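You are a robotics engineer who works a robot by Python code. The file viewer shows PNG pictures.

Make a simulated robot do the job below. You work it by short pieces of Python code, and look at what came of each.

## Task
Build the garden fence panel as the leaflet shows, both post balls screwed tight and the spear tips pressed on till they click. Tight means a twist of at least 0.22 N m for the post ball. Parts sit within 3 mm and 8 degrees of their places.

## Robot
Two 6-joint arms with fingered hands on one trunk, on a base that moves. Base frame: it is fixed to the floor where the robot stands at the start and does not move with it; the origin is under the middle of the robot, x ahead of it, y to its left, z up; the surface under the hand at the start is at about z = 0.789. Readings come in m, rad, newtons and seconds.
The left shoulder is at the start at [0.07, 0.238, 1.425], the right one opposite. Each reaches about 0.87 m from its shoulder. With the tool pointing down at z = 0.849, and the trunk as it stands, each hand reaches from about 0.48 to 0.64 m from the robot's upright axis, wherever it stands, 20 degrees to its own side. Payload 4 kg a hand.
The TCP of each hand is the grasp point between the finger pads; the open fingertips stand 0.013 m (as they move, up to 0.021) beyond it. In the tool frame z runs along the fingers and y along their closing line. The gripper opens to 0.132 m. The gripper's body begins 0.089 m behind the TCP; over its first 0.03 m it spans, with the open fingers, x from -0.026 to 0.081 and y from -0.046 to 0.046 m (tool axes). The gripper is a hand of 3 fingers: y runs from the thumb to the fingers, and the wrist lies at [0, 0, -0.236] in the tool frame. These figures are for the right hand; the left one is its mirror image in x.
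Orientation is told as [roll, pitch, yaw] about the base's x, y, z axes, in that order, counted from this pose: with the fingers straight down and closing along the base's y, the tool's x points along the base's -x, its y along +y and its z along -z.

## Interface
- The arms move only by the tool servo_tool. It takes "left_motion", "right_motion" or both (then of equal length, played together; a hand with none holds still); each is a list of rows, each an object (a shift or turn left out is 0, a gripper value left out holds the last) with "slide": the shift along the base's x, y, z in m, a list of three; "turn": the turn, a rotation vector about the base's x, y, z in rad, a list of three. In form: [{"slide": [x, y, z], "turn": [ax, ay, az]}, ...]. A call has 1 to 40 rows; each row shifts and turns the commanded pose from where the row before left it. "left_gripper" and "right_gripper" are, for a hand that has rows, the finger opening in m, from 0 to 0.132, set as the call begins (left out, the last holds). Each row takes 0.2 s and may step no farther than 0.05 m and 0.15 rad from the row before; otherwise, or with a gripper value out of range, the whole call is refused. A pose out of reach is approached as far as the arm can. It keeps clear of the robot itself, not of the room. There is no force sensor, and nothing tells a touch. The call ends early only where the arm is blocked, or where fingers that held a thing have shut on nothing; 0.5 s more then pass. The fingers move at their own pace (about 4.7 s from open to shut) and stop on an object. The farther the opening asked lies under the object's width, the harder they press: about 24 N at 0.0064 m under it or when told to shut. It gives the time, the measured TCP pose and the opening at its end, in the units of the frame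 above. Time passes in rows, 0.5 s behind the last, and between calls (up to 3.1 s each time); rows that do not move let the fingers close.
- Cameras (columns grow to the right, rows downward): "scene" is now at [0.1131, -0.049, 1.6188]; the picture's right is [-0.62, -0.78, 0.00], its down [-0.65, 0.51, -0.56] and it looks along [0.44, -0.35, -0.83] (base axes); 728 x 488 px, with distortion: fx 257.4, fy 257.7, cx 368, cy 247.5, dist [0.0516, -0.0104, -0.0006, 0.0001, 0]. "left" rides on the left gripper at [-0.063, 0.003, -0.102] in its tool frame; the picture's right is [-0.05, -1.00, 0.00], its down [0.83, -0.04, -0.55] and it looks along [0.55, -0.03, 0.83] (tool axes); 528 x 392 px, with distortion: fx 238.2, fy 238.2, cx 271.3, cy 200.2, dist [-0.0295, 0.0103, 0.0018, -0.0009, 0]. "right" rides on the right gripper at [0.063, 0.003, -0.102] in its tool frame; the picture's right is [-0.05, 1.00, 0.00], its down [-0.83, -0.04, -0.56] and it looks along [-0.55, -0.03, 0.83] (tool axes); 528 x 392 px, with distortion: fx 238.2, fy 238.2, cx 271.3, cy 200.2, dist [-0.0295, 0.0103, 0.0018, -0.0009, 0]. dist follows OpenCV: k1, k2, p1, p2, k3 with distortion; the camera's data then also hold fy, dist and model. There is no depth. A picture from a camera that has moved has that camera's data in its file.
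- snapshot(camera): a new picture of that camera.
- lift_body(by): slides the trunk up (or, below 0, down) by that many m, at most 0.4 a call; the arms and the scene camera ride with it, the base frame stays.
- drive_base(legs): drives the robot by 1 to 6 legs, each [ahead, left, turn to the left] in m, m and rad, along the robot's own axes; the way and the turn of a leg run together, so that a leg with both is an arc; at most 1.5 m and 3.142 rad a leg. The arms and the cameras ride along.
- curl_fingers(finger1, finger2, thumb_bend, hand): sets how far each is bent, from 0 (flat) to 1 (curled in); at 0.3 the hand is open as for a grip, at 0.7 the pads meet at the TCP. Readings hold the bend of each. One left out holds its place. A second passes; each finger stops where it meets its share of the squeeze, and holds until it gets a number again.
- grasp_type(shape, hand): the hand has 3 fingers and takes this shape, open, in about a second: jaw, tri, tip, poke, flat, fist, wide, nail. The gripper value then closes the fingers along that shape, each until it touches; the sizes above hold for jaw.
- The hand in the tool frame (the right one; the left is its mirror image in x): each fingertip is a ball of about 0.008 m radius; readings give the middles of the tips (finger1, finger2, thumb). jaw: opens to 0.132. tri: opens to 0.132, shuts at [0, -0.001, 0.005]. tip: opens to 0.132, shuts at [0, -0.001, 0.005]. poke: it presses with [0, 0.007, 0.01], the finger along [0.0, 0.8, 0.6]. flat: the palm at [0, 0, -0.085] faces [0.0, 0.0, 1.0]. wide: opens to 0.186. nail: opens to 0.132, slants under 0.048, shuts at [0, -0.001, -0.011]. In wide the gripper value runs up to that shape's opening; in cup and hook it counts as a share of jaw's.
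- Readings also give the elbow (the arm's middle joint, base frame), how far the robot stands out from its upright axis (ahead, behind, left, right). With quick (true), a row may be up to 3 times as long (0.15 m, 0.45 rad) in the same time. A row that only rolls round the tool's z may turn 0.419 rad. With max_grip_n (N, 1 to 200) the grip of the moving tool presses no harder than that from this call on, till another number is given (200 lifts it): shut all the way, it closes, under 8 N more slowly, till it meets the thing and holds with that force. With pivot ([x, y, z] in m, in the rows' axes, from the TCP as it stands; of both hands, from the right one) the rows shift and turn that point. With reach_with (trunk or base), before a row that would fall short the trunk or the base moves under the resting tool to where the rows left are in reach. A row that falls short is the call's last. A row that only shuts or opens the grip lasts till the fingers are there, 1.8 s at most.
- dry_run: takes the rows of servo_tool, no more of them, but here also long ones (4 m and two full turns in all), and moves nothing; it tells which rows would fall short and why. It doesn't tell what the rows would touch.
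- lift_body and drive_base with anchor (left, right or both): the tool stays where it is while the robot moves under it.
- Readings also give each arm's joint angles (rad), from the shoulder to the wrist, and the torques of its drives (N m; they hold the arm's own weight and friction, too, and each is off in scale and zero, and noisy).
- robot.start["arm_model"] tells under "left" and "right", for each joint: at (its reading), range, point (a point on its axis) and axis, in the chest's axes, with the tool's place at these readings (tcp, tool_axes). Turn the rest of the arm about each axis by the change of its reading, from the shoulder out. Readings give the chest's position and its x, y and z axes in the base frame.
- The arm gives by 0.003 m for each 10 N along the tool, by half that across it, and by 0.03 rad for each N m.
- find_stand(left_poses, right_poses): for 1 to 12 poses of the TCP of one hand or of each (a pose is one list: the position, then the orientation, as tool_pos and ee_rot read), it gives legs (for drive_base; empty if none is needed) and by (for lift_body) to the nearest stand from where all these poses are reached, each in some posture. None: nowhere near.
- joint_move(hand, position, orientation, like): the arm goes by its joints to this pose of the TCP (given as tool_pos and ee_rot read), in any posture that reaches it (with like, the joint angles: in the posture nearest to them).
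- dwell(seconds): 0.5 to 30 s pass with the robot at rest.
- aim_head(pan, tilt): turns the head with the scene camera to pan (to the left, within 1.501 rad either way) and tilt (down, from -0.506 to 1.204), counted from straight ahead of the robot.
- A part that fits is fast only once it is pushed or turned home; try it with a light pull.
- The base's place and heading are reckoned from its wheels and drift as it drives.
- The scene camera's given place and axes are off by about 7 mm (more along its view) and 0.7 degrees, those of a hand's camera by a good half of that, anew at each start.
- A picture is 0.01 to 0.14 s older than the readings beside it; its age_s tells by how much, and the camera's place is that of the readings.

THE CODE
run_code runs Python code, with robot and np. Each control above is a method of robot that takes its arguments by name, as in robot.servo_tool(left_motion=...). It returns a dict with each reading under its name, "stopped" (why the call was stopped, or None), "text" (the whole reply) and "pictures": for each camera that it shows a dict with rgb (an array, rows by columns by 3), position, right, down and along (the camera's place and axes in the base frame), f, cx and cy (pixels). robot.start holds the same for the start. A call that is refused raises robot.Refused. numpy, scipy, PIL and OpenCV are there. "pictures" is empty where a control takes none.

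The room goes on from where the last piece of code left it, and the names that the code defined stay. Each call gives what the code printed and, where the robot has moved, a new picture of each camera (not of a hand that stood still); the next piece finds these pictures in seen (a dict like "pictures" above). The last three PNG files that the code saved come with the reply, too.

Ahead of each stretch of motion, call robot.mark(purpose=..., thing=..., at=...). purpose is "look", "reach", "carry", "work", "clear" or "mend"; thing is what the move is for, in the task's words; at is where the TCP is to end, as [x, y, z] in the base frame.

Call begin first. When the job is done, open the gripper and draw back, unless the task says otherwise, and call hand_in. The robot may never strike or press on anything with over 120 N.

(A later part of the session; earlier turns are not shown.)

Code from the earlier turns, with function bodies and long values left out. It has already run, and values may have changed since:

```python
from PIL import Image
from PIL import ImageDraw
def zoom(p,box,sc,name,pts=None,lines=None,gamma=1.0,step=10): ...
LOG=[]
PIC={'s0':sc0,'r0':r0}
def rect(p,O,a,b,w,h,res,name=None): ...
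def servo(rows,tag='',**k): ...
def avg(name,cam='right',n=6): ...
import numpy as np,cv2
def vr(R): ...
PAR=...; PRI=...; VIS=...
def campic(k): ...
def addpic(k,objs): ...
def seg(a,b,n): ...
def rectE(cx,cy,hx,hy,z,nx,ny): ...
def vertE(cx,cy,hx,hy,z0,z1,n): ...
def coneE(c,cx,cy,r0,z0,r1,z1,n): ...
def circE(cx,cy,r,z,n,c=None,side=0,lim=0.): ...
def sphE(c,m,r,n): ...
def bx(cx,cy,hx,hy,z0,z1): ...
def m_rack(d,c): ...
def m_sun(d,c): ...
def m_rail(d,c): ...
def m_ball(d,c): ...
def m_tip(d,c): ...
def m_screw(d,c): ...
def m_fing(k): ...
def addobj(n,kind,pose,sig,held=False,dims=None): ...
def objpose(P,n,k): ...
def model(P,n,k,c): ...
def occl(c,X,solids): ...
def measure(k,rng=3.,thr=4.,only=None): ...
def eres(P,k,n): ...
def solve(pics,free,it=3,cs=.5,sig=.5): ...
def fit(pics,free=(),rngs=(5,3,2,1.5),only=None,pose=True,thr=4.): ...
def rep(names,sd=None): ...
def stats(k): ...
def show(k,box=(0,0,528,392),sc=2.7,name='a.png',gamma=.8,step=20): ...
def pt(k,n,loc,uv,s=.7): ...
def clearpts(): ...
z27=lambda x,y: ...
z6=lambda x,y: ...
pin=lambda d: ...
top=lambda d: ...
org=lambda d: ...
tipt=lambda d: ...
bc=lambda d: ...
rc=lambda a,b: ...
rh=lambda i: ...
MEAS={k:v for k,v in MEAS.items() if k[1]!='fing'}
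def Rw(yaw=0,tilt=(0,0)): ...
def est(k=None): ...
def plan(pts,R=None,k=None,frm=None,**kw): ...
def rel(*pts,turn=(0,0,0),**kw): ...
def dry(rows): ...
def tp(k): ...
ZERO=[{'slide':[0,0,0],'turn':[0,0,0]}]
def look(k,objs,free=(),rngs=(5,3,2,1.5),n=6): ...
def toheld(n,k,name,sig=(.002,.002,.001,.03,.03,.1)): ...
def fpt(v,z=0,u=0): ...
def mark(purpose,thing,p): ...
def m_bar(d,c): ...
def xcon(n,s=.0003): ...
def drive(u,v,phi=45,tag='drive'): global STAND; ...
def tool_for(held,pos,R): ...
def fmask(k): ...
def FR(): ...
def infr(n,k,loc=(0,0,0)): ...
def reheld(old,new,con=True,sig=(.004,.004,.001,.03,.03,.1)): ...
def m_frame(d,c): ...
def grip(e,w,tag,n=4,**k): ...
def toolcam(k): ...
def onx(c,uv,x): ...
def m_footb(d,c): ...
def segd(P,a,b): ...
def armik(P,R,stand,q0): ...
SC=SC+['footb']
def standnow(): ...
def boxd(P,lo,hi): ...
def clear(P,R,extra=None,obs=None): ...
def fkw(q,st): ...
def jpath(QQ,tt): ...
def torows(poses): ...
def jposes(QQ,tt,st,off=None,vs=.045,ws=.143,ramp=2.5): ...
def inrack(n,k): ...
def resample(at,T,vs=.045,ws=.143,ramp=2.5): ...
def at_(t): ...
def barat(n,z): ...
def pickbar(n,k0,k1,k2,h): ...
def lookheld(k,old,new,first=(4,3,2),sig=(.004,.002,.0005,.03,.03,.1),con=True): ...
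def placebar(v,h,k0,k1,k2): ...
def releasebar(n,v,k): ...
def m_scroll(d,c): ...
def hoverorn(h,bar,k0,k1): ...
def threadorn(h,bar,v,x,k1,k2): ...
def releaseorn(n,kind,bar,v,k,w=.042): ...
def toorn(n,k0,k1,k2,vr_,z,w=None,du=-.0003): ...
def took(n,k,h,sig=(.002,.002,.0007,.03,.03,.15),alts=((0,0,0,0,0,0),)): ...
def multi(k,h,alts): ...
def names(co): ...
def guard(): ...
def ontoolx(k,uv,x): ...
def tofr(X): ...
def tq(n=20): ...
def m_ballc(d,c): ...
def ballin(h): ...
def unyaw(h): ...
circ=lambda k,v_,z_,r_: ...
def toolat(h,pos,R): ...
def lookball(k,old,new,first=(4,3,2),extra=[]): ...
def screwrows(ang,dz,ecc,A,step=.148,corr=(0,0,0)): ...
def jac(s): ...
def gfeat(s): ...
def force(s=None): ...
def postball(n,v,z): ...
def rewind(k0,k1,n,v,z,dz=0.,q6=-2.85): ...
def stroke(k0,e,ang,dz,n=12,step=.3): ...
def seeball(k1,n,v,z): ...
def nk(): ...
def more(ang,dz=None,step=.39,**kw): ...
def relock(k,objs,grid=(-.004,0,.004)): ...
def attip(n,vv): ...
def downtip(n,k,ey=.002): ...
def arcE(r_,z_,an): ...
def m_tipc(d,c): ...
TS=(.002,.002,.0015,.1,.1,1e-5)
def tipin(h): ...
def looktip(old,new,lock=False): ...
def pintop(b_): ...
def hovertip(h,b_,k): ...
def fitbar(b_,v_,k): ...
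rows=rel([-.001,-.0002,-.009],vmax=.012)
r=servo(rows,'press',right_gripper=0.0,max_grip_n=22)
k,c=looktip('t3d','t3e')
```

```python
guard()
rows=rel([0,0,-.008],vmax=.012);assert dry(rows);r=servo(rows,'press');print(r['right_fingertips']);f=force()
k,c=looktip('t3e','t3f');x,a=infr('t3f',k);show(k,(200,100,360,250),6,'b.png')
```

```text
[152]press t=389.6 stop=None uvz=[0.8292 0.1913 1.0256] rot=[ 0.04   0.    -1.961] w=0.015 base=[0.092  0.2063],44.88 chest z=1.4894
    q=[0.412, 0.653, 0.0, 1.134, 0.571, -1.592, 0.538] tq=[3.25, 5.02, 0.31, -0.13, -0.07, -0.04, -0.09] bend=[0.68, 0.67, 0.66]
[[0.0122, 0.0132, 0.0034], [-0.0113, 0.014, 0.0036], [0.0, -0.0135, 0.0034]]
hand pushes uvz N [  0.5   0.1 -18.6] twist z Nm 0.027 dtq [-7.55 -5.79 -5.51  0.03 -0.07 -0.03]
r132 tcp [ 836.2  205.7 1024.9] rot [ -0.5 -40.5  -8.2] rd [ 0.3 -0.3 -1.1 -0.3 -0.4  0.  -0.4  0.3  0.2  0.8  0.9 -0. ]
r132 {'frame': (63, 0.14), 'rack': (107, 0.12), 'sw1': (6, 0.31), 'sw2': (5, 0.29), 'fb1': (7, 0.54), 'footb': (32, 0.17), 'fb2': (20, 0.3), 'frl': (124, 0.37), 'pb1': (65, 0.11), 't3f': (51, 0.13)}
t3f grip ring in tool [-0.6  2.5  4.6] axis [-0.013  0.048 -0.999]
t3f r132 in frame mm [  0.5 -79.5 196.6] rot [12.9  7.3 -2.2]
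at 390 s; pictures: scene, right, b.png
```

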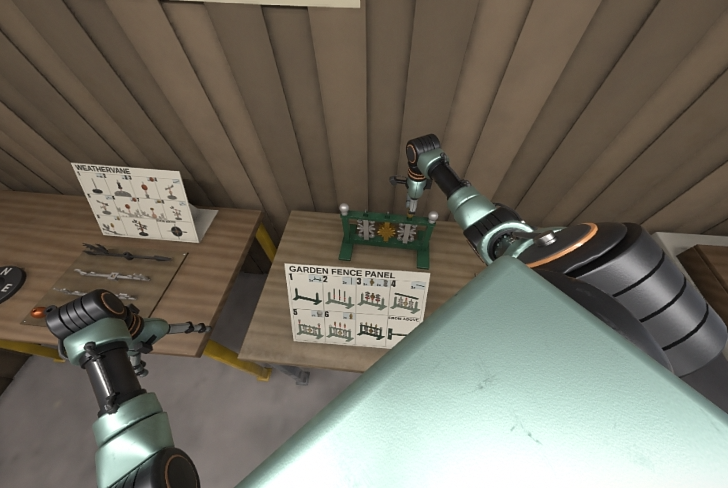

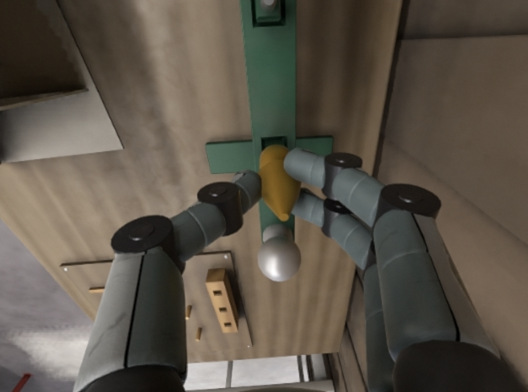

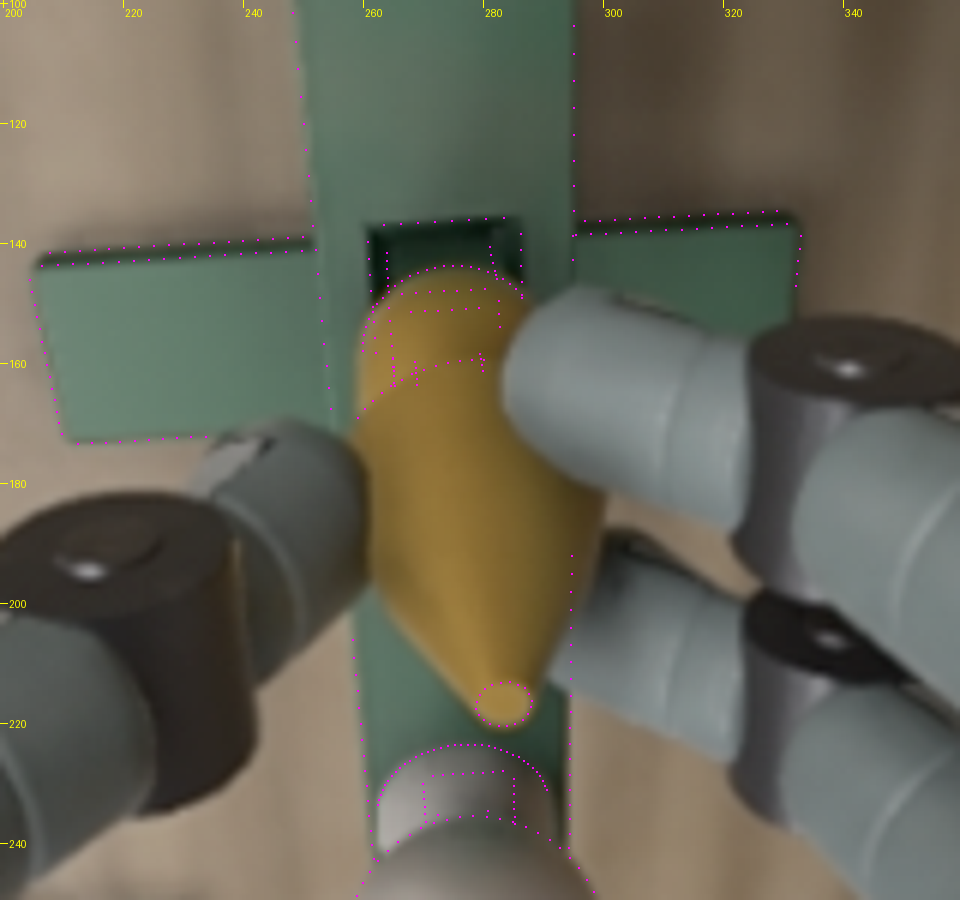

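```python
guard()
rows=rel([0,0,-.006],vmax=.012);assert dry(rows);r=servo(rows,'press');print(r['right_fingertips']);f=force()
k,c=looktip('t3f','t3g');x,a=infr('t3g',k);show(k,(200,100,360,250),6,'b.png')
```

```text
[153]press t=390.5 stop=None uvz=[0.8296 0.1923 1.0229] rot=[ 0.045 -0.002 -1.958] w=0.0173 base=[0.092  0.2063],44.88 chest z=1.4899
    q=[0.415, 0.651, 0.0, 1.126, 0.567, -1.583, 0.532] tq=[0.72, 3.36, 0.26, -1.51, -0.03, -0.14, -0.07] bend=[0.67, 0.66, 0.66]
[[0.0122, 0.0132, 0.0034], [-0.0122, 0.0148, 0.0039], [0.0006, -0.0132, 0.0015]]
hand pushes uvz N [  0.4   0.1 -24.1] twist z Nm 0.009 dtq [-10.11  -7.44  -6.9    0.07  -0.17  -0.01]
r133 tcp [ 836.3  205.9 1023.7] rot [ -1.6 -44.9  -7.1] rd [ 0.3 -0.3  1.4  0.5  0.1 -1.  -0.4  0.4  2.   0.7 -0.2  0.9]
r133 {'frame': (65, 0.22), 'rack': (107, 0.09), 'sw1': (5, 0.41), 'sw2': (5, 0.41), 'fb1': (5, 0.69), 'footb': (32, 0.13), 'fb2': (20, 0.34), 'frl': (120, 0.4), 'pb1': (67, 0.12), 't3g': (48, 0.17)}
t3g grip ring in tool [-0.9  3.2  4.1] axis [-0.016  0.06  -0.998]
t3g r133 in frame mm [  1.1 -79.5 195.9] rot [14.4 14.8 -1.1]
at 390 s; pictures: scene, b.png
```

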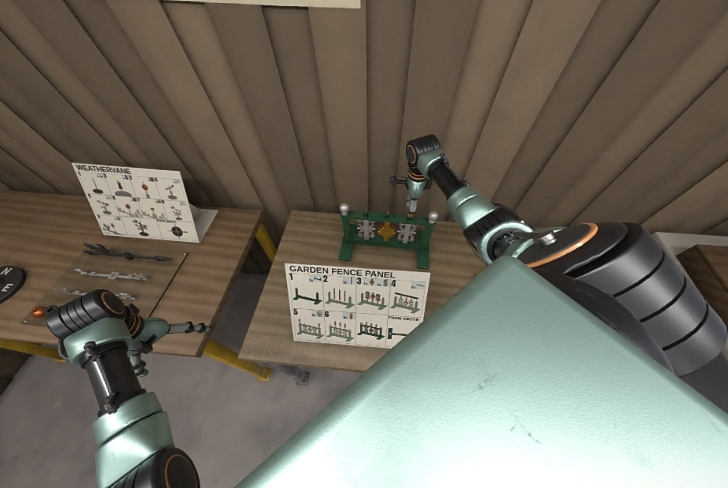

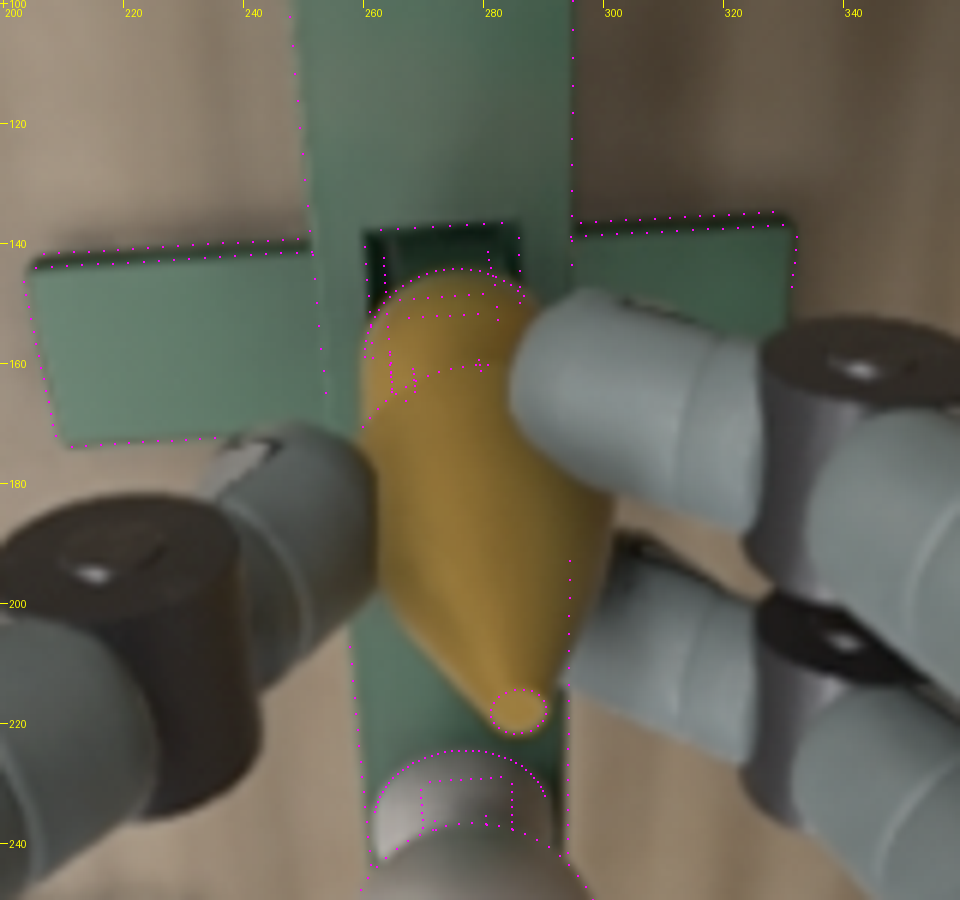

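```python
guard()
rows=rel([-.0004,0,-.0055],turn=(0,.004,0),vmax=.012);assert dry(rows);r=servo(rows,'press',right_gripper=0.0,max_grip_n=24);print(r['right_fingertips']);f=force()
k,c=looktip('t3g','t3i');x,a=infr('t3i',k);show(k,(200,100,360,250),6,'b.png')
```

```text
[154]press t=391.3 stop=None uvz=[0.8288 0.1925 1.0227] rot=[ 0.047 -0.003 -1.955] w=0.0189 base=[0.092  0.2063],44.88 chest z=1.4883
    q=[0.419, 0.646, 0.0, 1.115, 0.56, -1.578, 0.527] tq=[-3.09, 1.47, 0.28, -3.73, 0.28, -0.08, -0.15] bend=[0.68, 0.67, 0.65]
[[0.0122, 0.0132, 0.0034], [-0.0122, 0.0148, 0.0039], [0.0006, -0.0132, 0.0015]]
hand pushes uvz N [  0.4   1.  -33.1] twist z Nm 0.087 dtq [-13.96  -9.28  -9.13   0.38  -0.11  -0.09]
r134 tcp [ 835.7  206.4 1023.2] rot [ -2.  -46.8  -5.4] rd [ 0.5 -0.   0.8  1.1  0.2 -1.6 -0.6  0.  -0.  -0.6  0.1  1.5]
r134 {'frame': (63, 0.2), 'rack': (107, 0.1), 'sw1': (5, 0.34), 'sw2': (5, 0.28), 'fb1': (6, 0.1), 'footb': (33, 0.16), 'fb2': (24, 0.33), 'frl': (119, 0.35), 'pb1': (65, 0.13), 't3i': (45, 0.15)}
t3i grip ring in tool [-0.6  3.2  3. ] axis [-0.01   0.056 -0.998]
t3i r134 in frame mm [  0.7 -79.  196.5] rot [8.4 9.4 0.5]
at 391 s; pictures: scene, b.png
```

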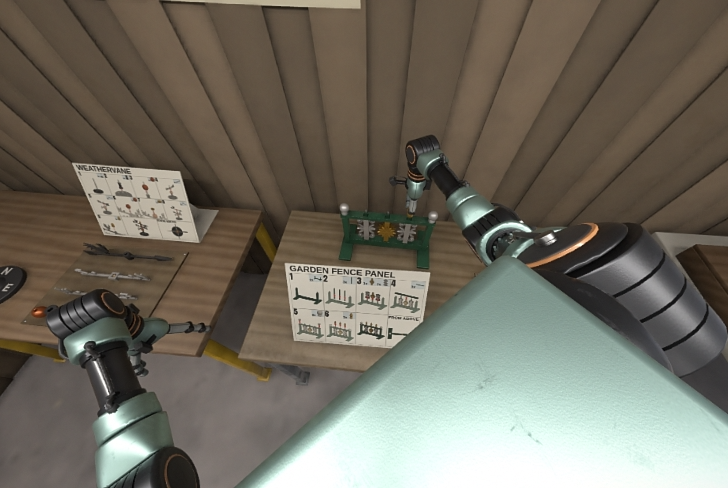

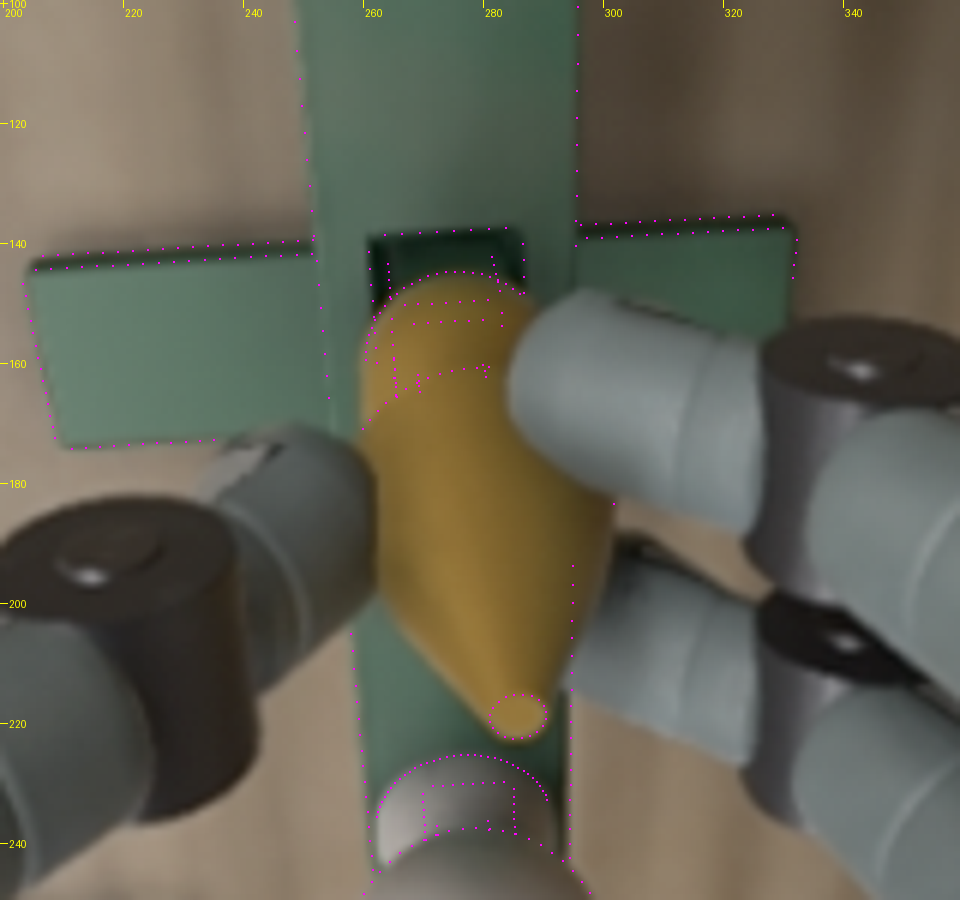

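```python
guard()
rows=rel([.0005,0,.027],vmax=.035);assert dry(rows);r=servo(rows,'light pull');print(r['right_fingertips']);f=force()
k,c=looktip('t3i','t3j');x,a=infr('t3j',k);show(k,(200,100,360,250),6,'b.png')
```

```text
[155]light pull t=392.5 stop=None uvz=[0.8279 0.191  1.0289] rot=[ 0.029 -0.003 -1.959] w=0.0172 base=[0.0921 0.2063],44.88 chest z=1.4885
    q=[0.398, 0.668, 0.0, 1.169, 0.593, -1.62, 0.55] tq=[10.52, 12.46, 0.3, 4.78, -0.33, -0.52, -0.11] bend=[0.68, 0.66, 0.65]
[[0.0122, 0.0132, 0.0034], [-0.0122, 0.0148, 0.0039], [0.0, -0.0146, 0.0023]]
hand pushes uvz N [-1.5 -2.1  2.2] twist z Nm 0.046 dtq [-0.11  1.5  -0.54 -0.23 -0.54 -0.05]
r135 tcp [ 835.1  204.4 1029.2] rot [ -2.5 -28.   -7.2] rd [ 0.6  0.4  0.6  0.6  0.9  0.3 -0.7 -0.4 -0.1  0.4  0.1 -0.4]
r135 {'frame': (67, 0.18), 'rack': (107, 0.11), 'sw1': (5, 0.26), 'sw2': (5, 0.17), 'fb1': (19, 0.19), 'footb': (32, 0.12), 'fb2': (13, 0.33), 'frl': (121, 0.35), 'pb1': (66, 0.13), 't3j': (49, 0.13)}
t3j grip ring in tool [0.  2.7 4. ] axis [-0.037  0.037 -0.999]
t3j r135 in frame mm [ -0.5 -79.5 201.5] rot [34.2  8.6 -1. ]
at 392 s; pictures: scene, right, left, b.png
```

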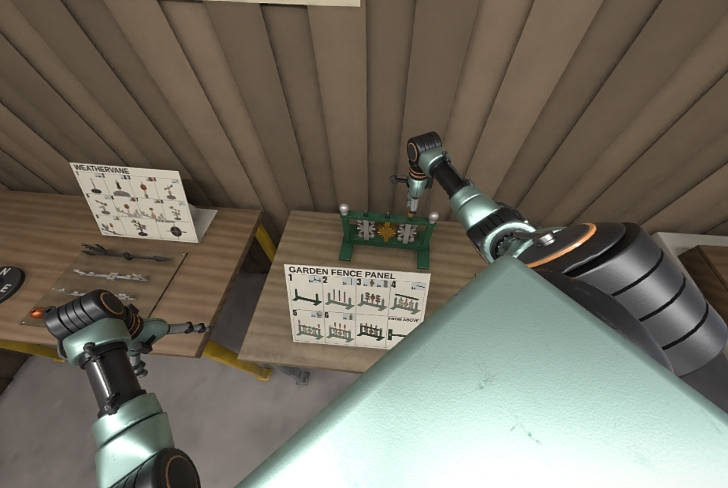

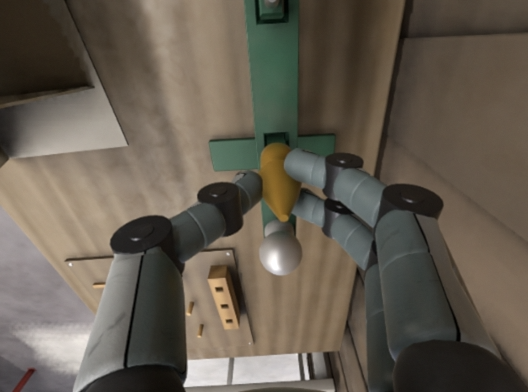

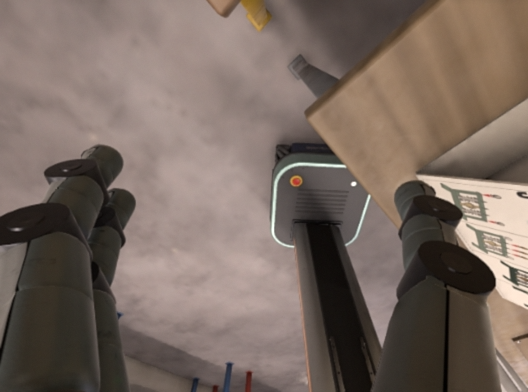

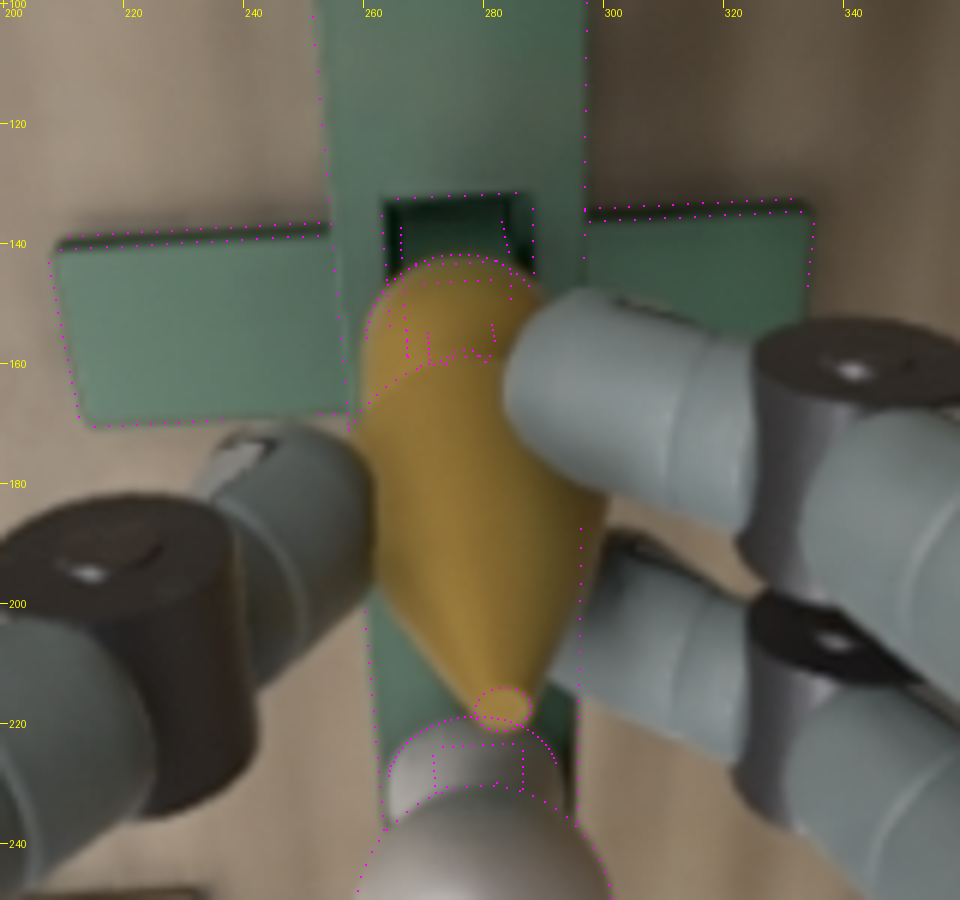

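```python
guard()
rows=rel([.0004,.0008,-.006],vmax=.02);assert dry(rows);r=servo(rows,'set back');print(r['right_fingertips']);f=force()
k,c=looktip('t3j','t3k');x,a=infr('t3k',k);show(k,(200,100,360,250),6,'b.png')
```

```text
[156]set back t=393.1 stop=None uvz=[0.8279 0.1912 1.0264] rot=[ 0.029 -0.003 -1.959] w=0.0172 base=[0.092  0.2063],44.88 chest z=1.4887
    q=[0.405, 0.661, 0.0, 1.147, 0.586, -1.606, 0.541] tq=[9.72, 11.43, 0.01, 4.27, -0.59, -0.34, -0.08] bend=[0.68, 0.66, 0.65]
[[0.0122, 0.0132, 0.0034], [-0.0122, 0.0148, 0.0039], [0.0, -0.0146, 0.0023]]
hand pushes uvz N [-0.2 -2.5 -0.7] twist z Nm 0.018 dtq [-0.98  0.52 -1.08 -0.5  -0.36 -0.02]
r136 tcp [ 835.8  204.1 1025.5] rot [ -1.2 -27.9  -7.7] rd [ 1.2 -1.4 -1.5  1.7  1.  -0.2 -1.4  1.6  1.  -0.5 -0.1  0.1]
r136 {'frame': (62, 0.13), 'rack': (107, 0.08), 'sw1': (6, 0.47), 'sw2': (5, 0.2), 'fb1': (9, 0.15), 'footb': (33, 0.14), 'fb2': (14, 0.28), 'frl': (122, 0.33), 'pb1': (69, 0.18), 't3k': (53, 0.15)}
t3k grip ring in tool [-0.4  2.8  4.5] axis [-0.049  0.042 -0.998]
t3k r136 in frame mm [  0.1 -79.7 197.2] rot [47.7 13.7 -1.3]
at 393 s; pictures: scene, right, b.png
```

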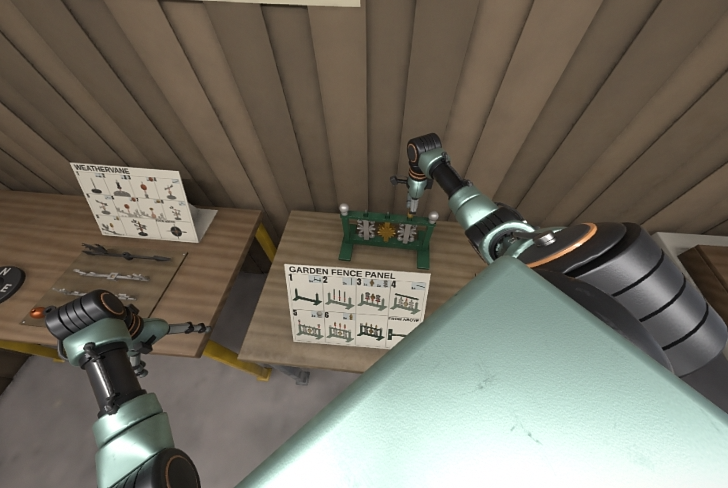

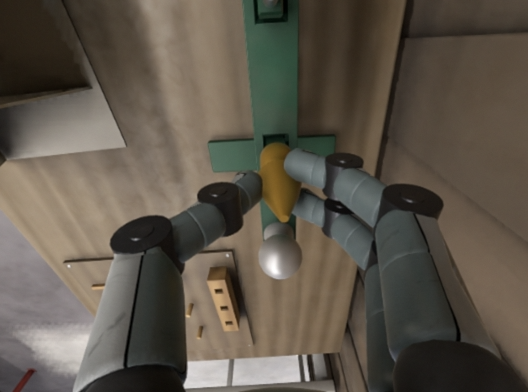

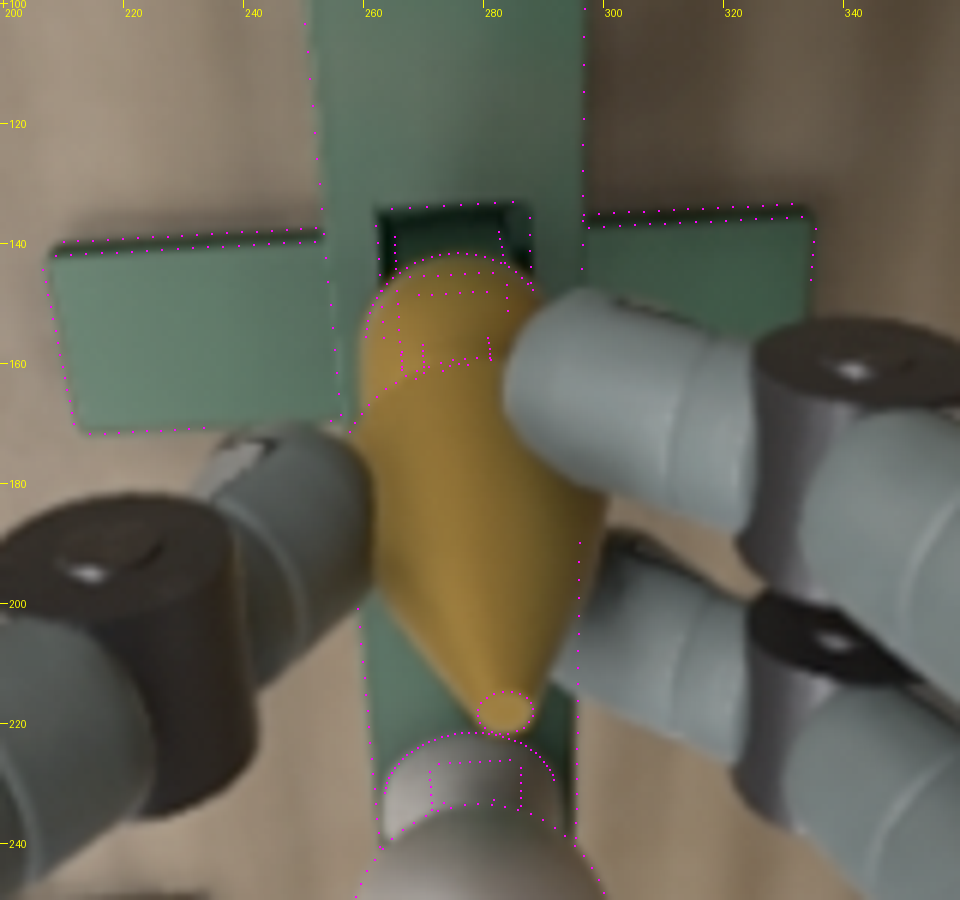

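```python
guard()
def releasetip(n,v_):
    mark('clear','spear tip',est()[0]+[-.12,0,.05])
    r=servo(ZERO,'open',right_gripper=.042)
    addobj(n,'tipc',np.r_[fpt(v_,.1964,.0004)-[0,0,PAR['z0'][0]],0,0,0],[.001,.0006,.003,.06,.06,1e-5],dims='dtipc')
    k=nk();look(k,SC+['fing'],rngs=(3,2,1.5));VIS[k].append(n);sd=fit([k],['o'+n],rngs=(4,3,2,1.5),pose=False,only=[n]);SC.append(n);stats(k);rep(['o'+n],sd);x,a=infr(n,None);show(k,(200,100,360,250),6,'b.png');return k,x,a
k,x,a=releasetip('ft1',-.08)
```

```text
[157]open t=394.4 stop=None uvz=[0.829  0.1902 1.0237] rot=[ 0.026 -0.003 -1.958] w=0.0423 base=[0.092  0.2063],44.88 chest z=1.4885
    q=[0.41, 0.658, 0.0, 1.138, 0.581, -1.606, 0.538] tq=[10.89, 10.2, 0.53, 5.11, -0.08, -0.02, -0.08] bend=[0.57, 0.58, 0.57]
r137 tcp [ 836.4  203.5 1023.9] rot [ -3.2 -25.9  -7.9] rd [ 0.7  0.4  0.4 -0.1  0.1 -0.7 -0.8 -0.5  1.7 -0.8  0.2  0.7]
r137 {'frame': (71, 0.1), 'rack': (107, 0.08), 'sw1': (6, 0.43), 'sw2': (5, 0.19), 'fb1': (10, 0.23), 'footb': (32, 0.16), 'fb2': (10, 0.27), 'frl': (145, 0.32), 'pb1': (70, 0.13), 'fing': (50, 0.74)}
r137 {'ft1': (85, 0.1)}
oft1 [838.2 206.  196.9  46.7   4.2  -0. ] +- [0.1 0.1 0.4 4.  2.7 0. ]
ft1 None in frame mm [  0.1 -79.  196.9] rot [46.7  4.3  4.1]
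at 394 s; pictures: scene, right, b.png
```

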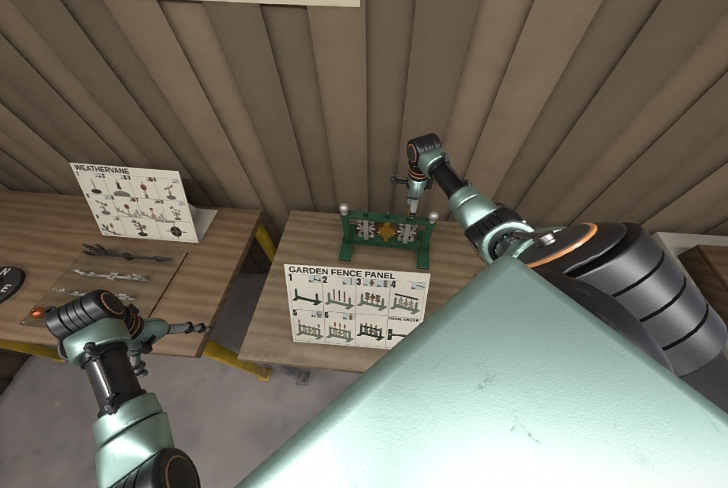

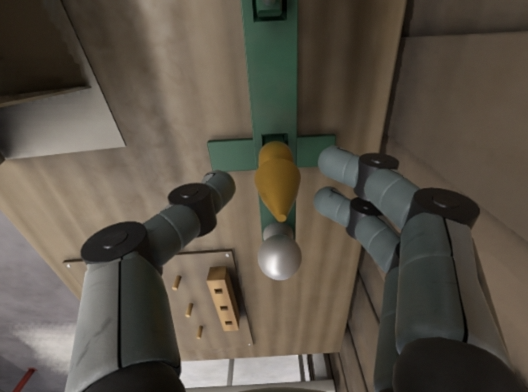

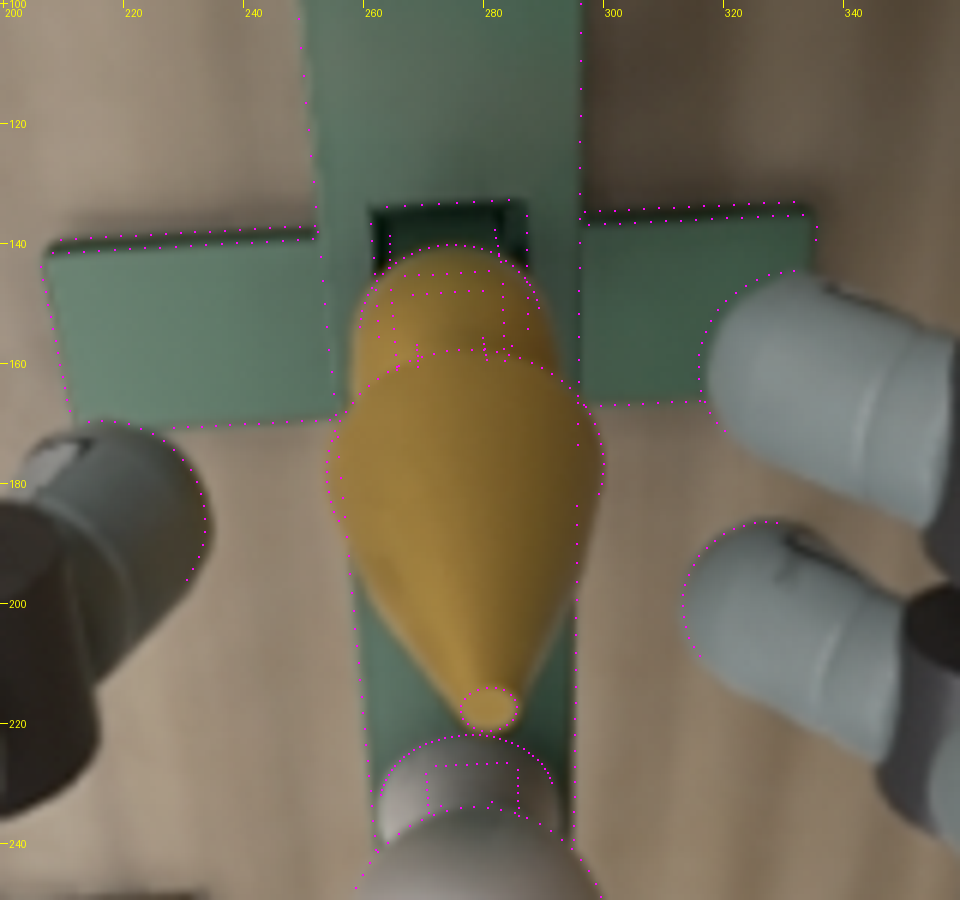

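```python
guard()
ims=[]
for kk in['r129','r130','r131','r135','r136']:
    im=rect(campic(kk),fpt(-.0738,.208,-.012),FR()[:,0],np.array([0,0,-1.]),.024,.036,.00007).astype(float)
    im=Image.fromarray(np.clip(255*(im/120.)**.9,0,255).astype(np.uint8));dd=ImageDraw.Draw(im)
    for z_ in(.1932,.18): Y=(.208-z_)/.00007;dd.line([0,Y,25,Y],fill='red')
    dd.text((5,5),kk,fill='black');ims.append(im)
W_=Image.new('RGB',(5*346,520))
for j,i in enumerate(ims): W_.paste(i,(j*346,0))
W_.save('a.png');print([ (i,'pictures' in LOG[i][1] and list(LOG[i][1]['pictures'])) for i in range(149,158)])
```

```text
[(149, []), (150, []), (151, []), (152, []), (153, []), (154, []), (155, []), (156, []), (157, [])]
at 394 s; pictures: a.png
```

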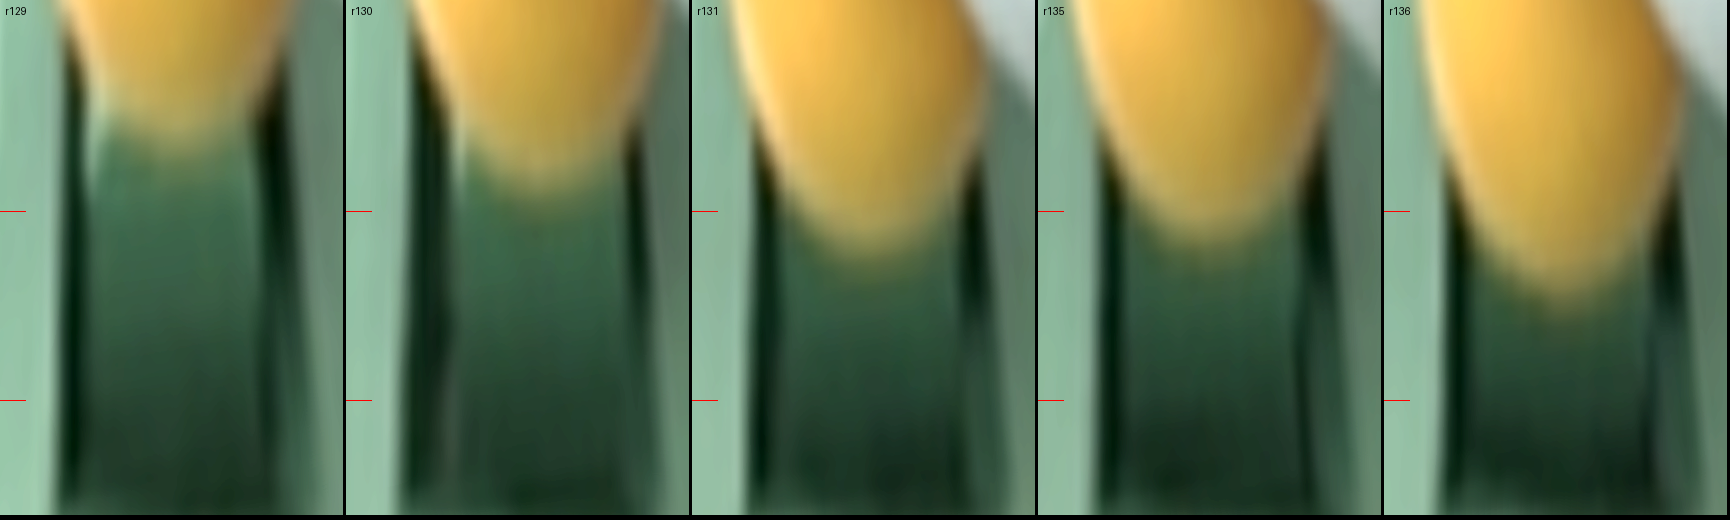

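```python
guard()
def chamfer(keys,v_):
    ims=[]
    for kk in keys:
        im=rect(campic(kk),fpt(v_+.0062,.208,-.012),FR()[:,0],np.array([0,0,-1.]),.024,.036,.00007).astype(float)
        im=Image.fromarray(np.clip(255*(im/120.)**.9,0,255).astype(np.uint8));dd=ImageDraw.Draw(im)
        for z_ in(.1932,.18): Y=(.208-z_)/.00007;dd.line([0,Y,25,Y],fill='red')
        dd.text((5,5),kk,fill='black');ims.append(im)
    W_=Image.new('RGB',(len(ims)*346,520))
    for j,i in enumerate(ims): W_.paste(i,(j*346,0))
    W_.save('a.png')
mark('work','spear tip',fpt(-.08,.236))
avg('sA','scene',n=12)
p,A=est(k);g=fpt(-.0797,.1964+.034,.0003)-A@[0,.0022,.0042];e=p-g;print(e*1000)
r=grip(e,0.0,'regrip tip',n=5,max_grip_n=18);force()
k=nk();took('ft1',k,'t3l',sig=TS,alts=[(0,0,0,0,0,0),(0,0,0,-.03,0,0)]);x,a=infr('t3l',k)
r=servo(rel([0,0,.0145],vmax=.025),'light pull');f=force()
k,c=looktip('t3l','t3m');x,a=infr('t3m',k);chamfer(['r129','r130',k],-.08)
avg('sB','scene',n=12)
ims=[zoom(PIC[s_],(390,195,430,250),12,None,gamma=.7) for s_ in('sA','sB')];W_=Image.new('RGB',(970,660));W_.paste(ims[0],(0,0));W_.paste(ims[1],(490,0));W_.save('b.png')
```

```text
[ 0.3325 -1.8922 -0.4496]
[158]regrip tip t=396.1 stop=None uvz=[0.829  0.1915 1.0237] rot=[ 0.026 -0.003 -1.958] w=0.0162 base=[0.092  0.2063],44.88 chest z=1.4885
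    q=[0.412, 0.654, 0.0, 1.141, 0.578, -1.607, 0.539] tq=[10.78, 10.59, 0.08, 5.19, -0.14, 0.06, -0.06] bend=[0.67, 0.65, 0.66]
[[0.0116, 0.0131, 0.0044], [-0.0125, 0.0173, 0.0047], [0.0004, -0.0154, 0.0034]]
hand pushes uvz N [ 0.3 -0.  -0.4] twist z Nm -0.001 dtq [-0.01 -0.21 -0.18 -0.05  0.04  0.  ]
ot3l [  1.1   0.5 -37.9  49.7  30.6   6.9] +- 
[45. 23.]
r138 tcp [ 836.1  205.6 1024.6] rot [ -3.1 -26.2  -7.5] rd [ 0.5  0.7  1.5  0.  -0.2 -0.2 -0.5 -0.8 -0.2  0.2  0.3  0.2]
ot3l [  1.4   0.  -37.7  49.9  33.8   6.9] +- [0.1 0.2 0.7 5.8 3.1 0. ]
r138 {'frame': (61, 0.13), 'rack': (107, 0.08), 'sw1': (6, 0.42), 'sw2': (5, 0.37), 'fb1': (15, 0.6), 'footb': (33, 0.17), 'fb2': (20, 0.32), 'frl': (129, 0.35), 'pb1': (67, 0.13), 't3l': (53, 0.12)}
t3l r138 in frame mm [  0.4 -79.5 197.1] rot [46.8  7.5  4.1]
[159]light pull t=397.1 stop=None uvz=[0.8284 0.1924 1.0387] rot=[ 0.029 -0.005 -1.957] w=0.0161 base=[0.092  0.2063],44.88 chest z=1.4885
    q=[0.408, 0.674, 0.0, 1.185, 0.595, -1.644, 0.557] tq=[11.18, 11.22, 0.35, 5.51, 0.01, -0.19, -0.02] bend=[0.68, 0.65, 0.66]
hand pushes uvz N [-1.  -0.1  1.8] twist z Nm -0.042 dtq [ 0.46  0.28  0.19  0.11 -0.21  0.04]
r139 tcp [ 835.5  206.  1038.9] rot [ -3.4 -27.7  -7. ] rd [ 1.1 -0.5  0.4  1.6  1.2 -1.2 -1.3  0.5  0.7 -0.2 -0.8  1.1]
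r139 {'frame': (74, 0.16), 'rack': (98, 0.09), 'sw1': (4, 0.21), 'sw2': (5, 0.28), 'fb1': (12, 0.26), 'footb': (33, 0.21), 'fb2': (27, 0.18), 'frl': (134, 0.28), 'pb1': (66, 0.13), 't3m': (50, 0.1)}
t3m grip ring in tool [-1.9  2.5  3.9] axis [-0.046  0.036 -0.998]
t3m r139 in frame mm [ -0.2 -79.6 211.3] rot [42.5  8.2  4.5]
at 397 s; pictures: scene, right, a.png, b.png
```

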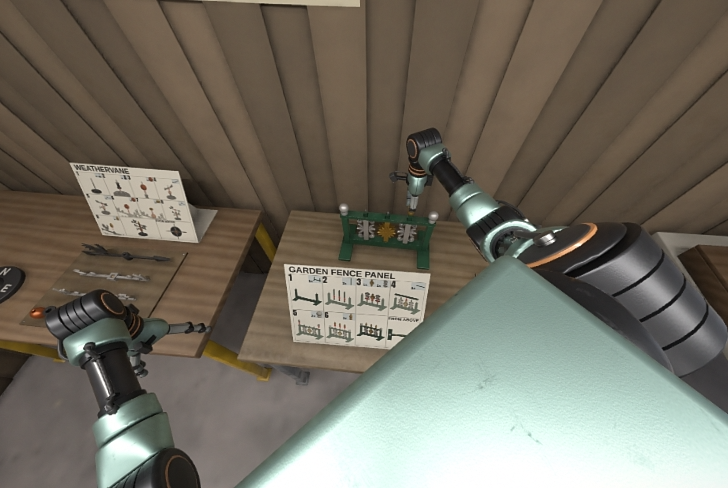

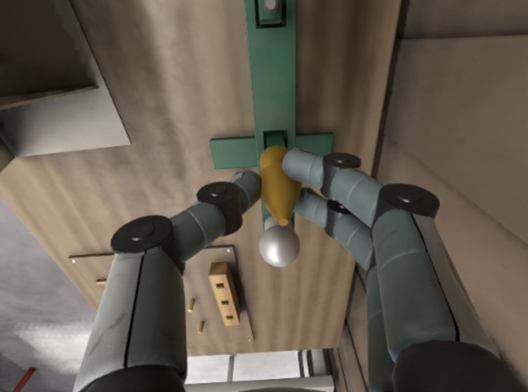

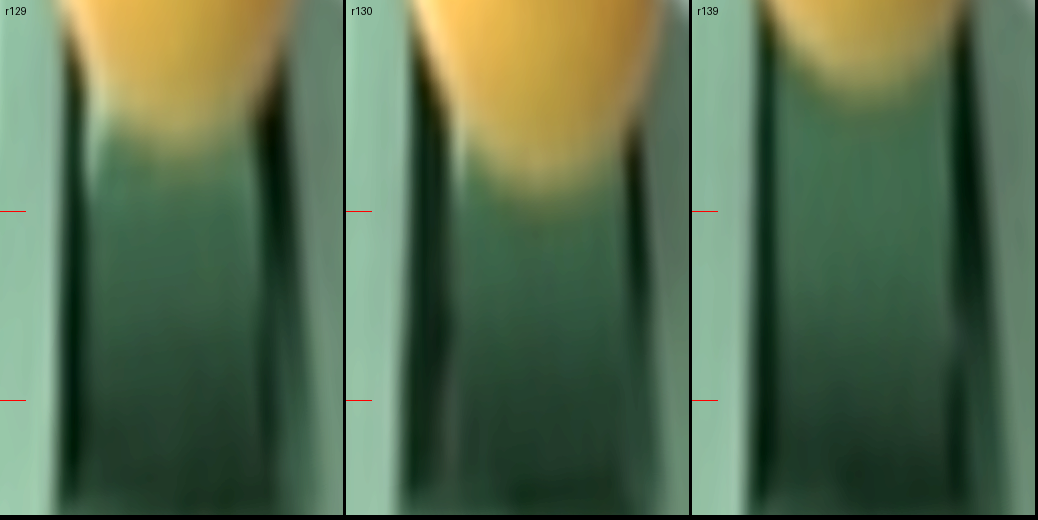

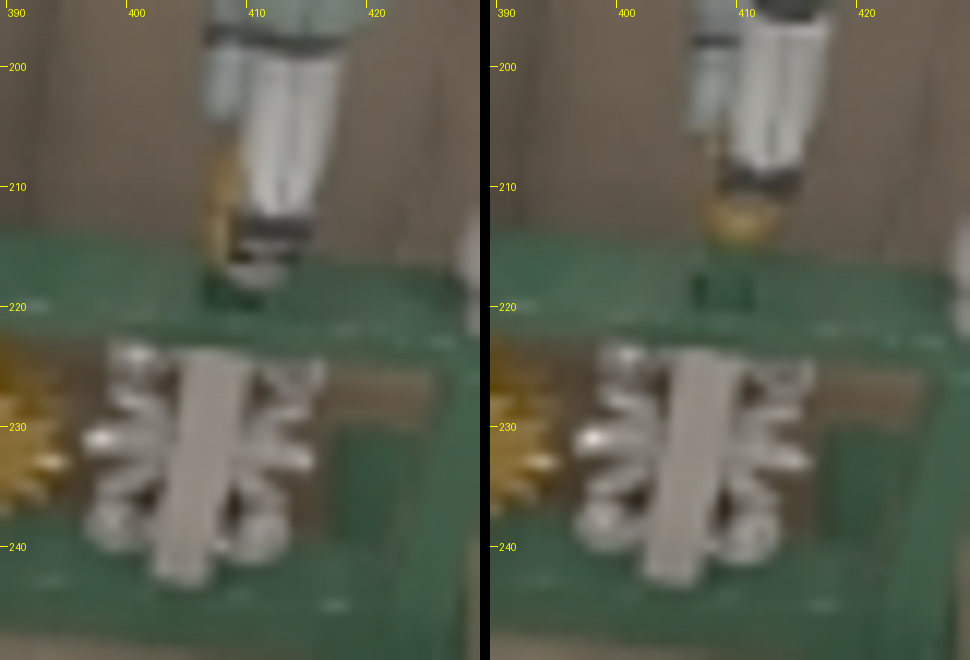

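```python
guard()
rows=rel([.0005,.0014,-.019],turn=(-.015,0,0),vmax=.025);assert dry(rows);r=servo(rows,'set back');f=force()
k,c=looktip('t3m','t3n');x,a=infr('t3n',k)
assert x[2]<.198
k,x,a=releasetip('ft1',-.08)
```

```text
[160]set back t=398.2 stop=None uvz=[0.8289 0.1958 1.022 ] rot=[ 0.03  -0.012 -1.962] w=0.0161 base=[0.092  0.2063],44.88 chest z=1.4883
    q=[0.424, 0.641, 0.0, 1.129, 0.552, -1.609, 0.538] tq=[8.2, 7.47, 0.21, 3.79, 0.1, -0.04, 0.0] bend=[0.68, 0.65, 0.66]
hand pushes uvz N [-0.5  0.8 -6.8] twist z Nm -0.058 dtq [-2.74 -3.14 -1.63  0.2  -0.06  0.06]
r140 tcp [ 835.4  208.6 1023.8] rot [-12.6 -29.9  -8.2] rd [ 0.3 -0.9  3.  -0.4  0.   1.1 -0.4  1.1  0.5  0.5  1.3 -1.2]
r140 {'frame': (61, 0.13), 'rack': (106, 0.1), 'sw1': (6, 0.34), 'sw2': (5, 0.43), 'fb1': (8, 0.57), 'footb': (32, 0.13), 'fb2': (28, 0.18), 'frl': (127, 0.37), 'pb1': (67, 0.17), 't3n': (48, 0.15)}
t3n grip ring in tool [-2.   2.6  3.3] axis [-0.022  0.043 -0.999]
t3n r140 in frame mm [ -0.4 -78.2 196.7] rot [ 9.4 12.7  2.8]
[161]open t=399.4 stop=None uvz=[0.8281 0.1945 1.021 ] rot=[ 0.026 -0.013 -1.961] w=0.0443 base=[0.092  0.2063],44.88 chest z=1.4865
    q=[0.421, 0.639, 0.0, 1.127, 0.553, -1.606, 0.538] tq=[11.17, 10.98, 0.38, 5.18, -0.08, 0.0, -0.04] bend=[0.57, 0.57, 0.57]
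r141 tcp [ 835.1  208.7 1020.4] rot [-11.9 -25.6  -7.6] rd [ 0.7 -0.1 -1.   1.1  0.3  0.1 -0.8  0.1 -0.   0.3 -0.7 -0.2]
r141 {'frame': (64, 0.11), 'rack': (106, 0.08), 'sw1': (6, 0.23), 'sw2': (5, 0.21), 'fb1': (13, 0.49), 'footb': (32, 0.18), 'fb2': (29, 0.22), 'frl': (154, 0.35), 'pb1': (66, 0.22), 'fing': (39, 0.37)}
r141 {'ft1': (86, 0.11)}
oft1 [838.5 206.4 196.6   4.6   1.9  -0. ] +- [0.1 0.2 0.4 4.  2.7 0. ]
ft1 None in frame mm [  0.5 -78.7 196.6] rot [4.6 1.9 4.1]
at 399 s; pictures: scene, right, b.png
```

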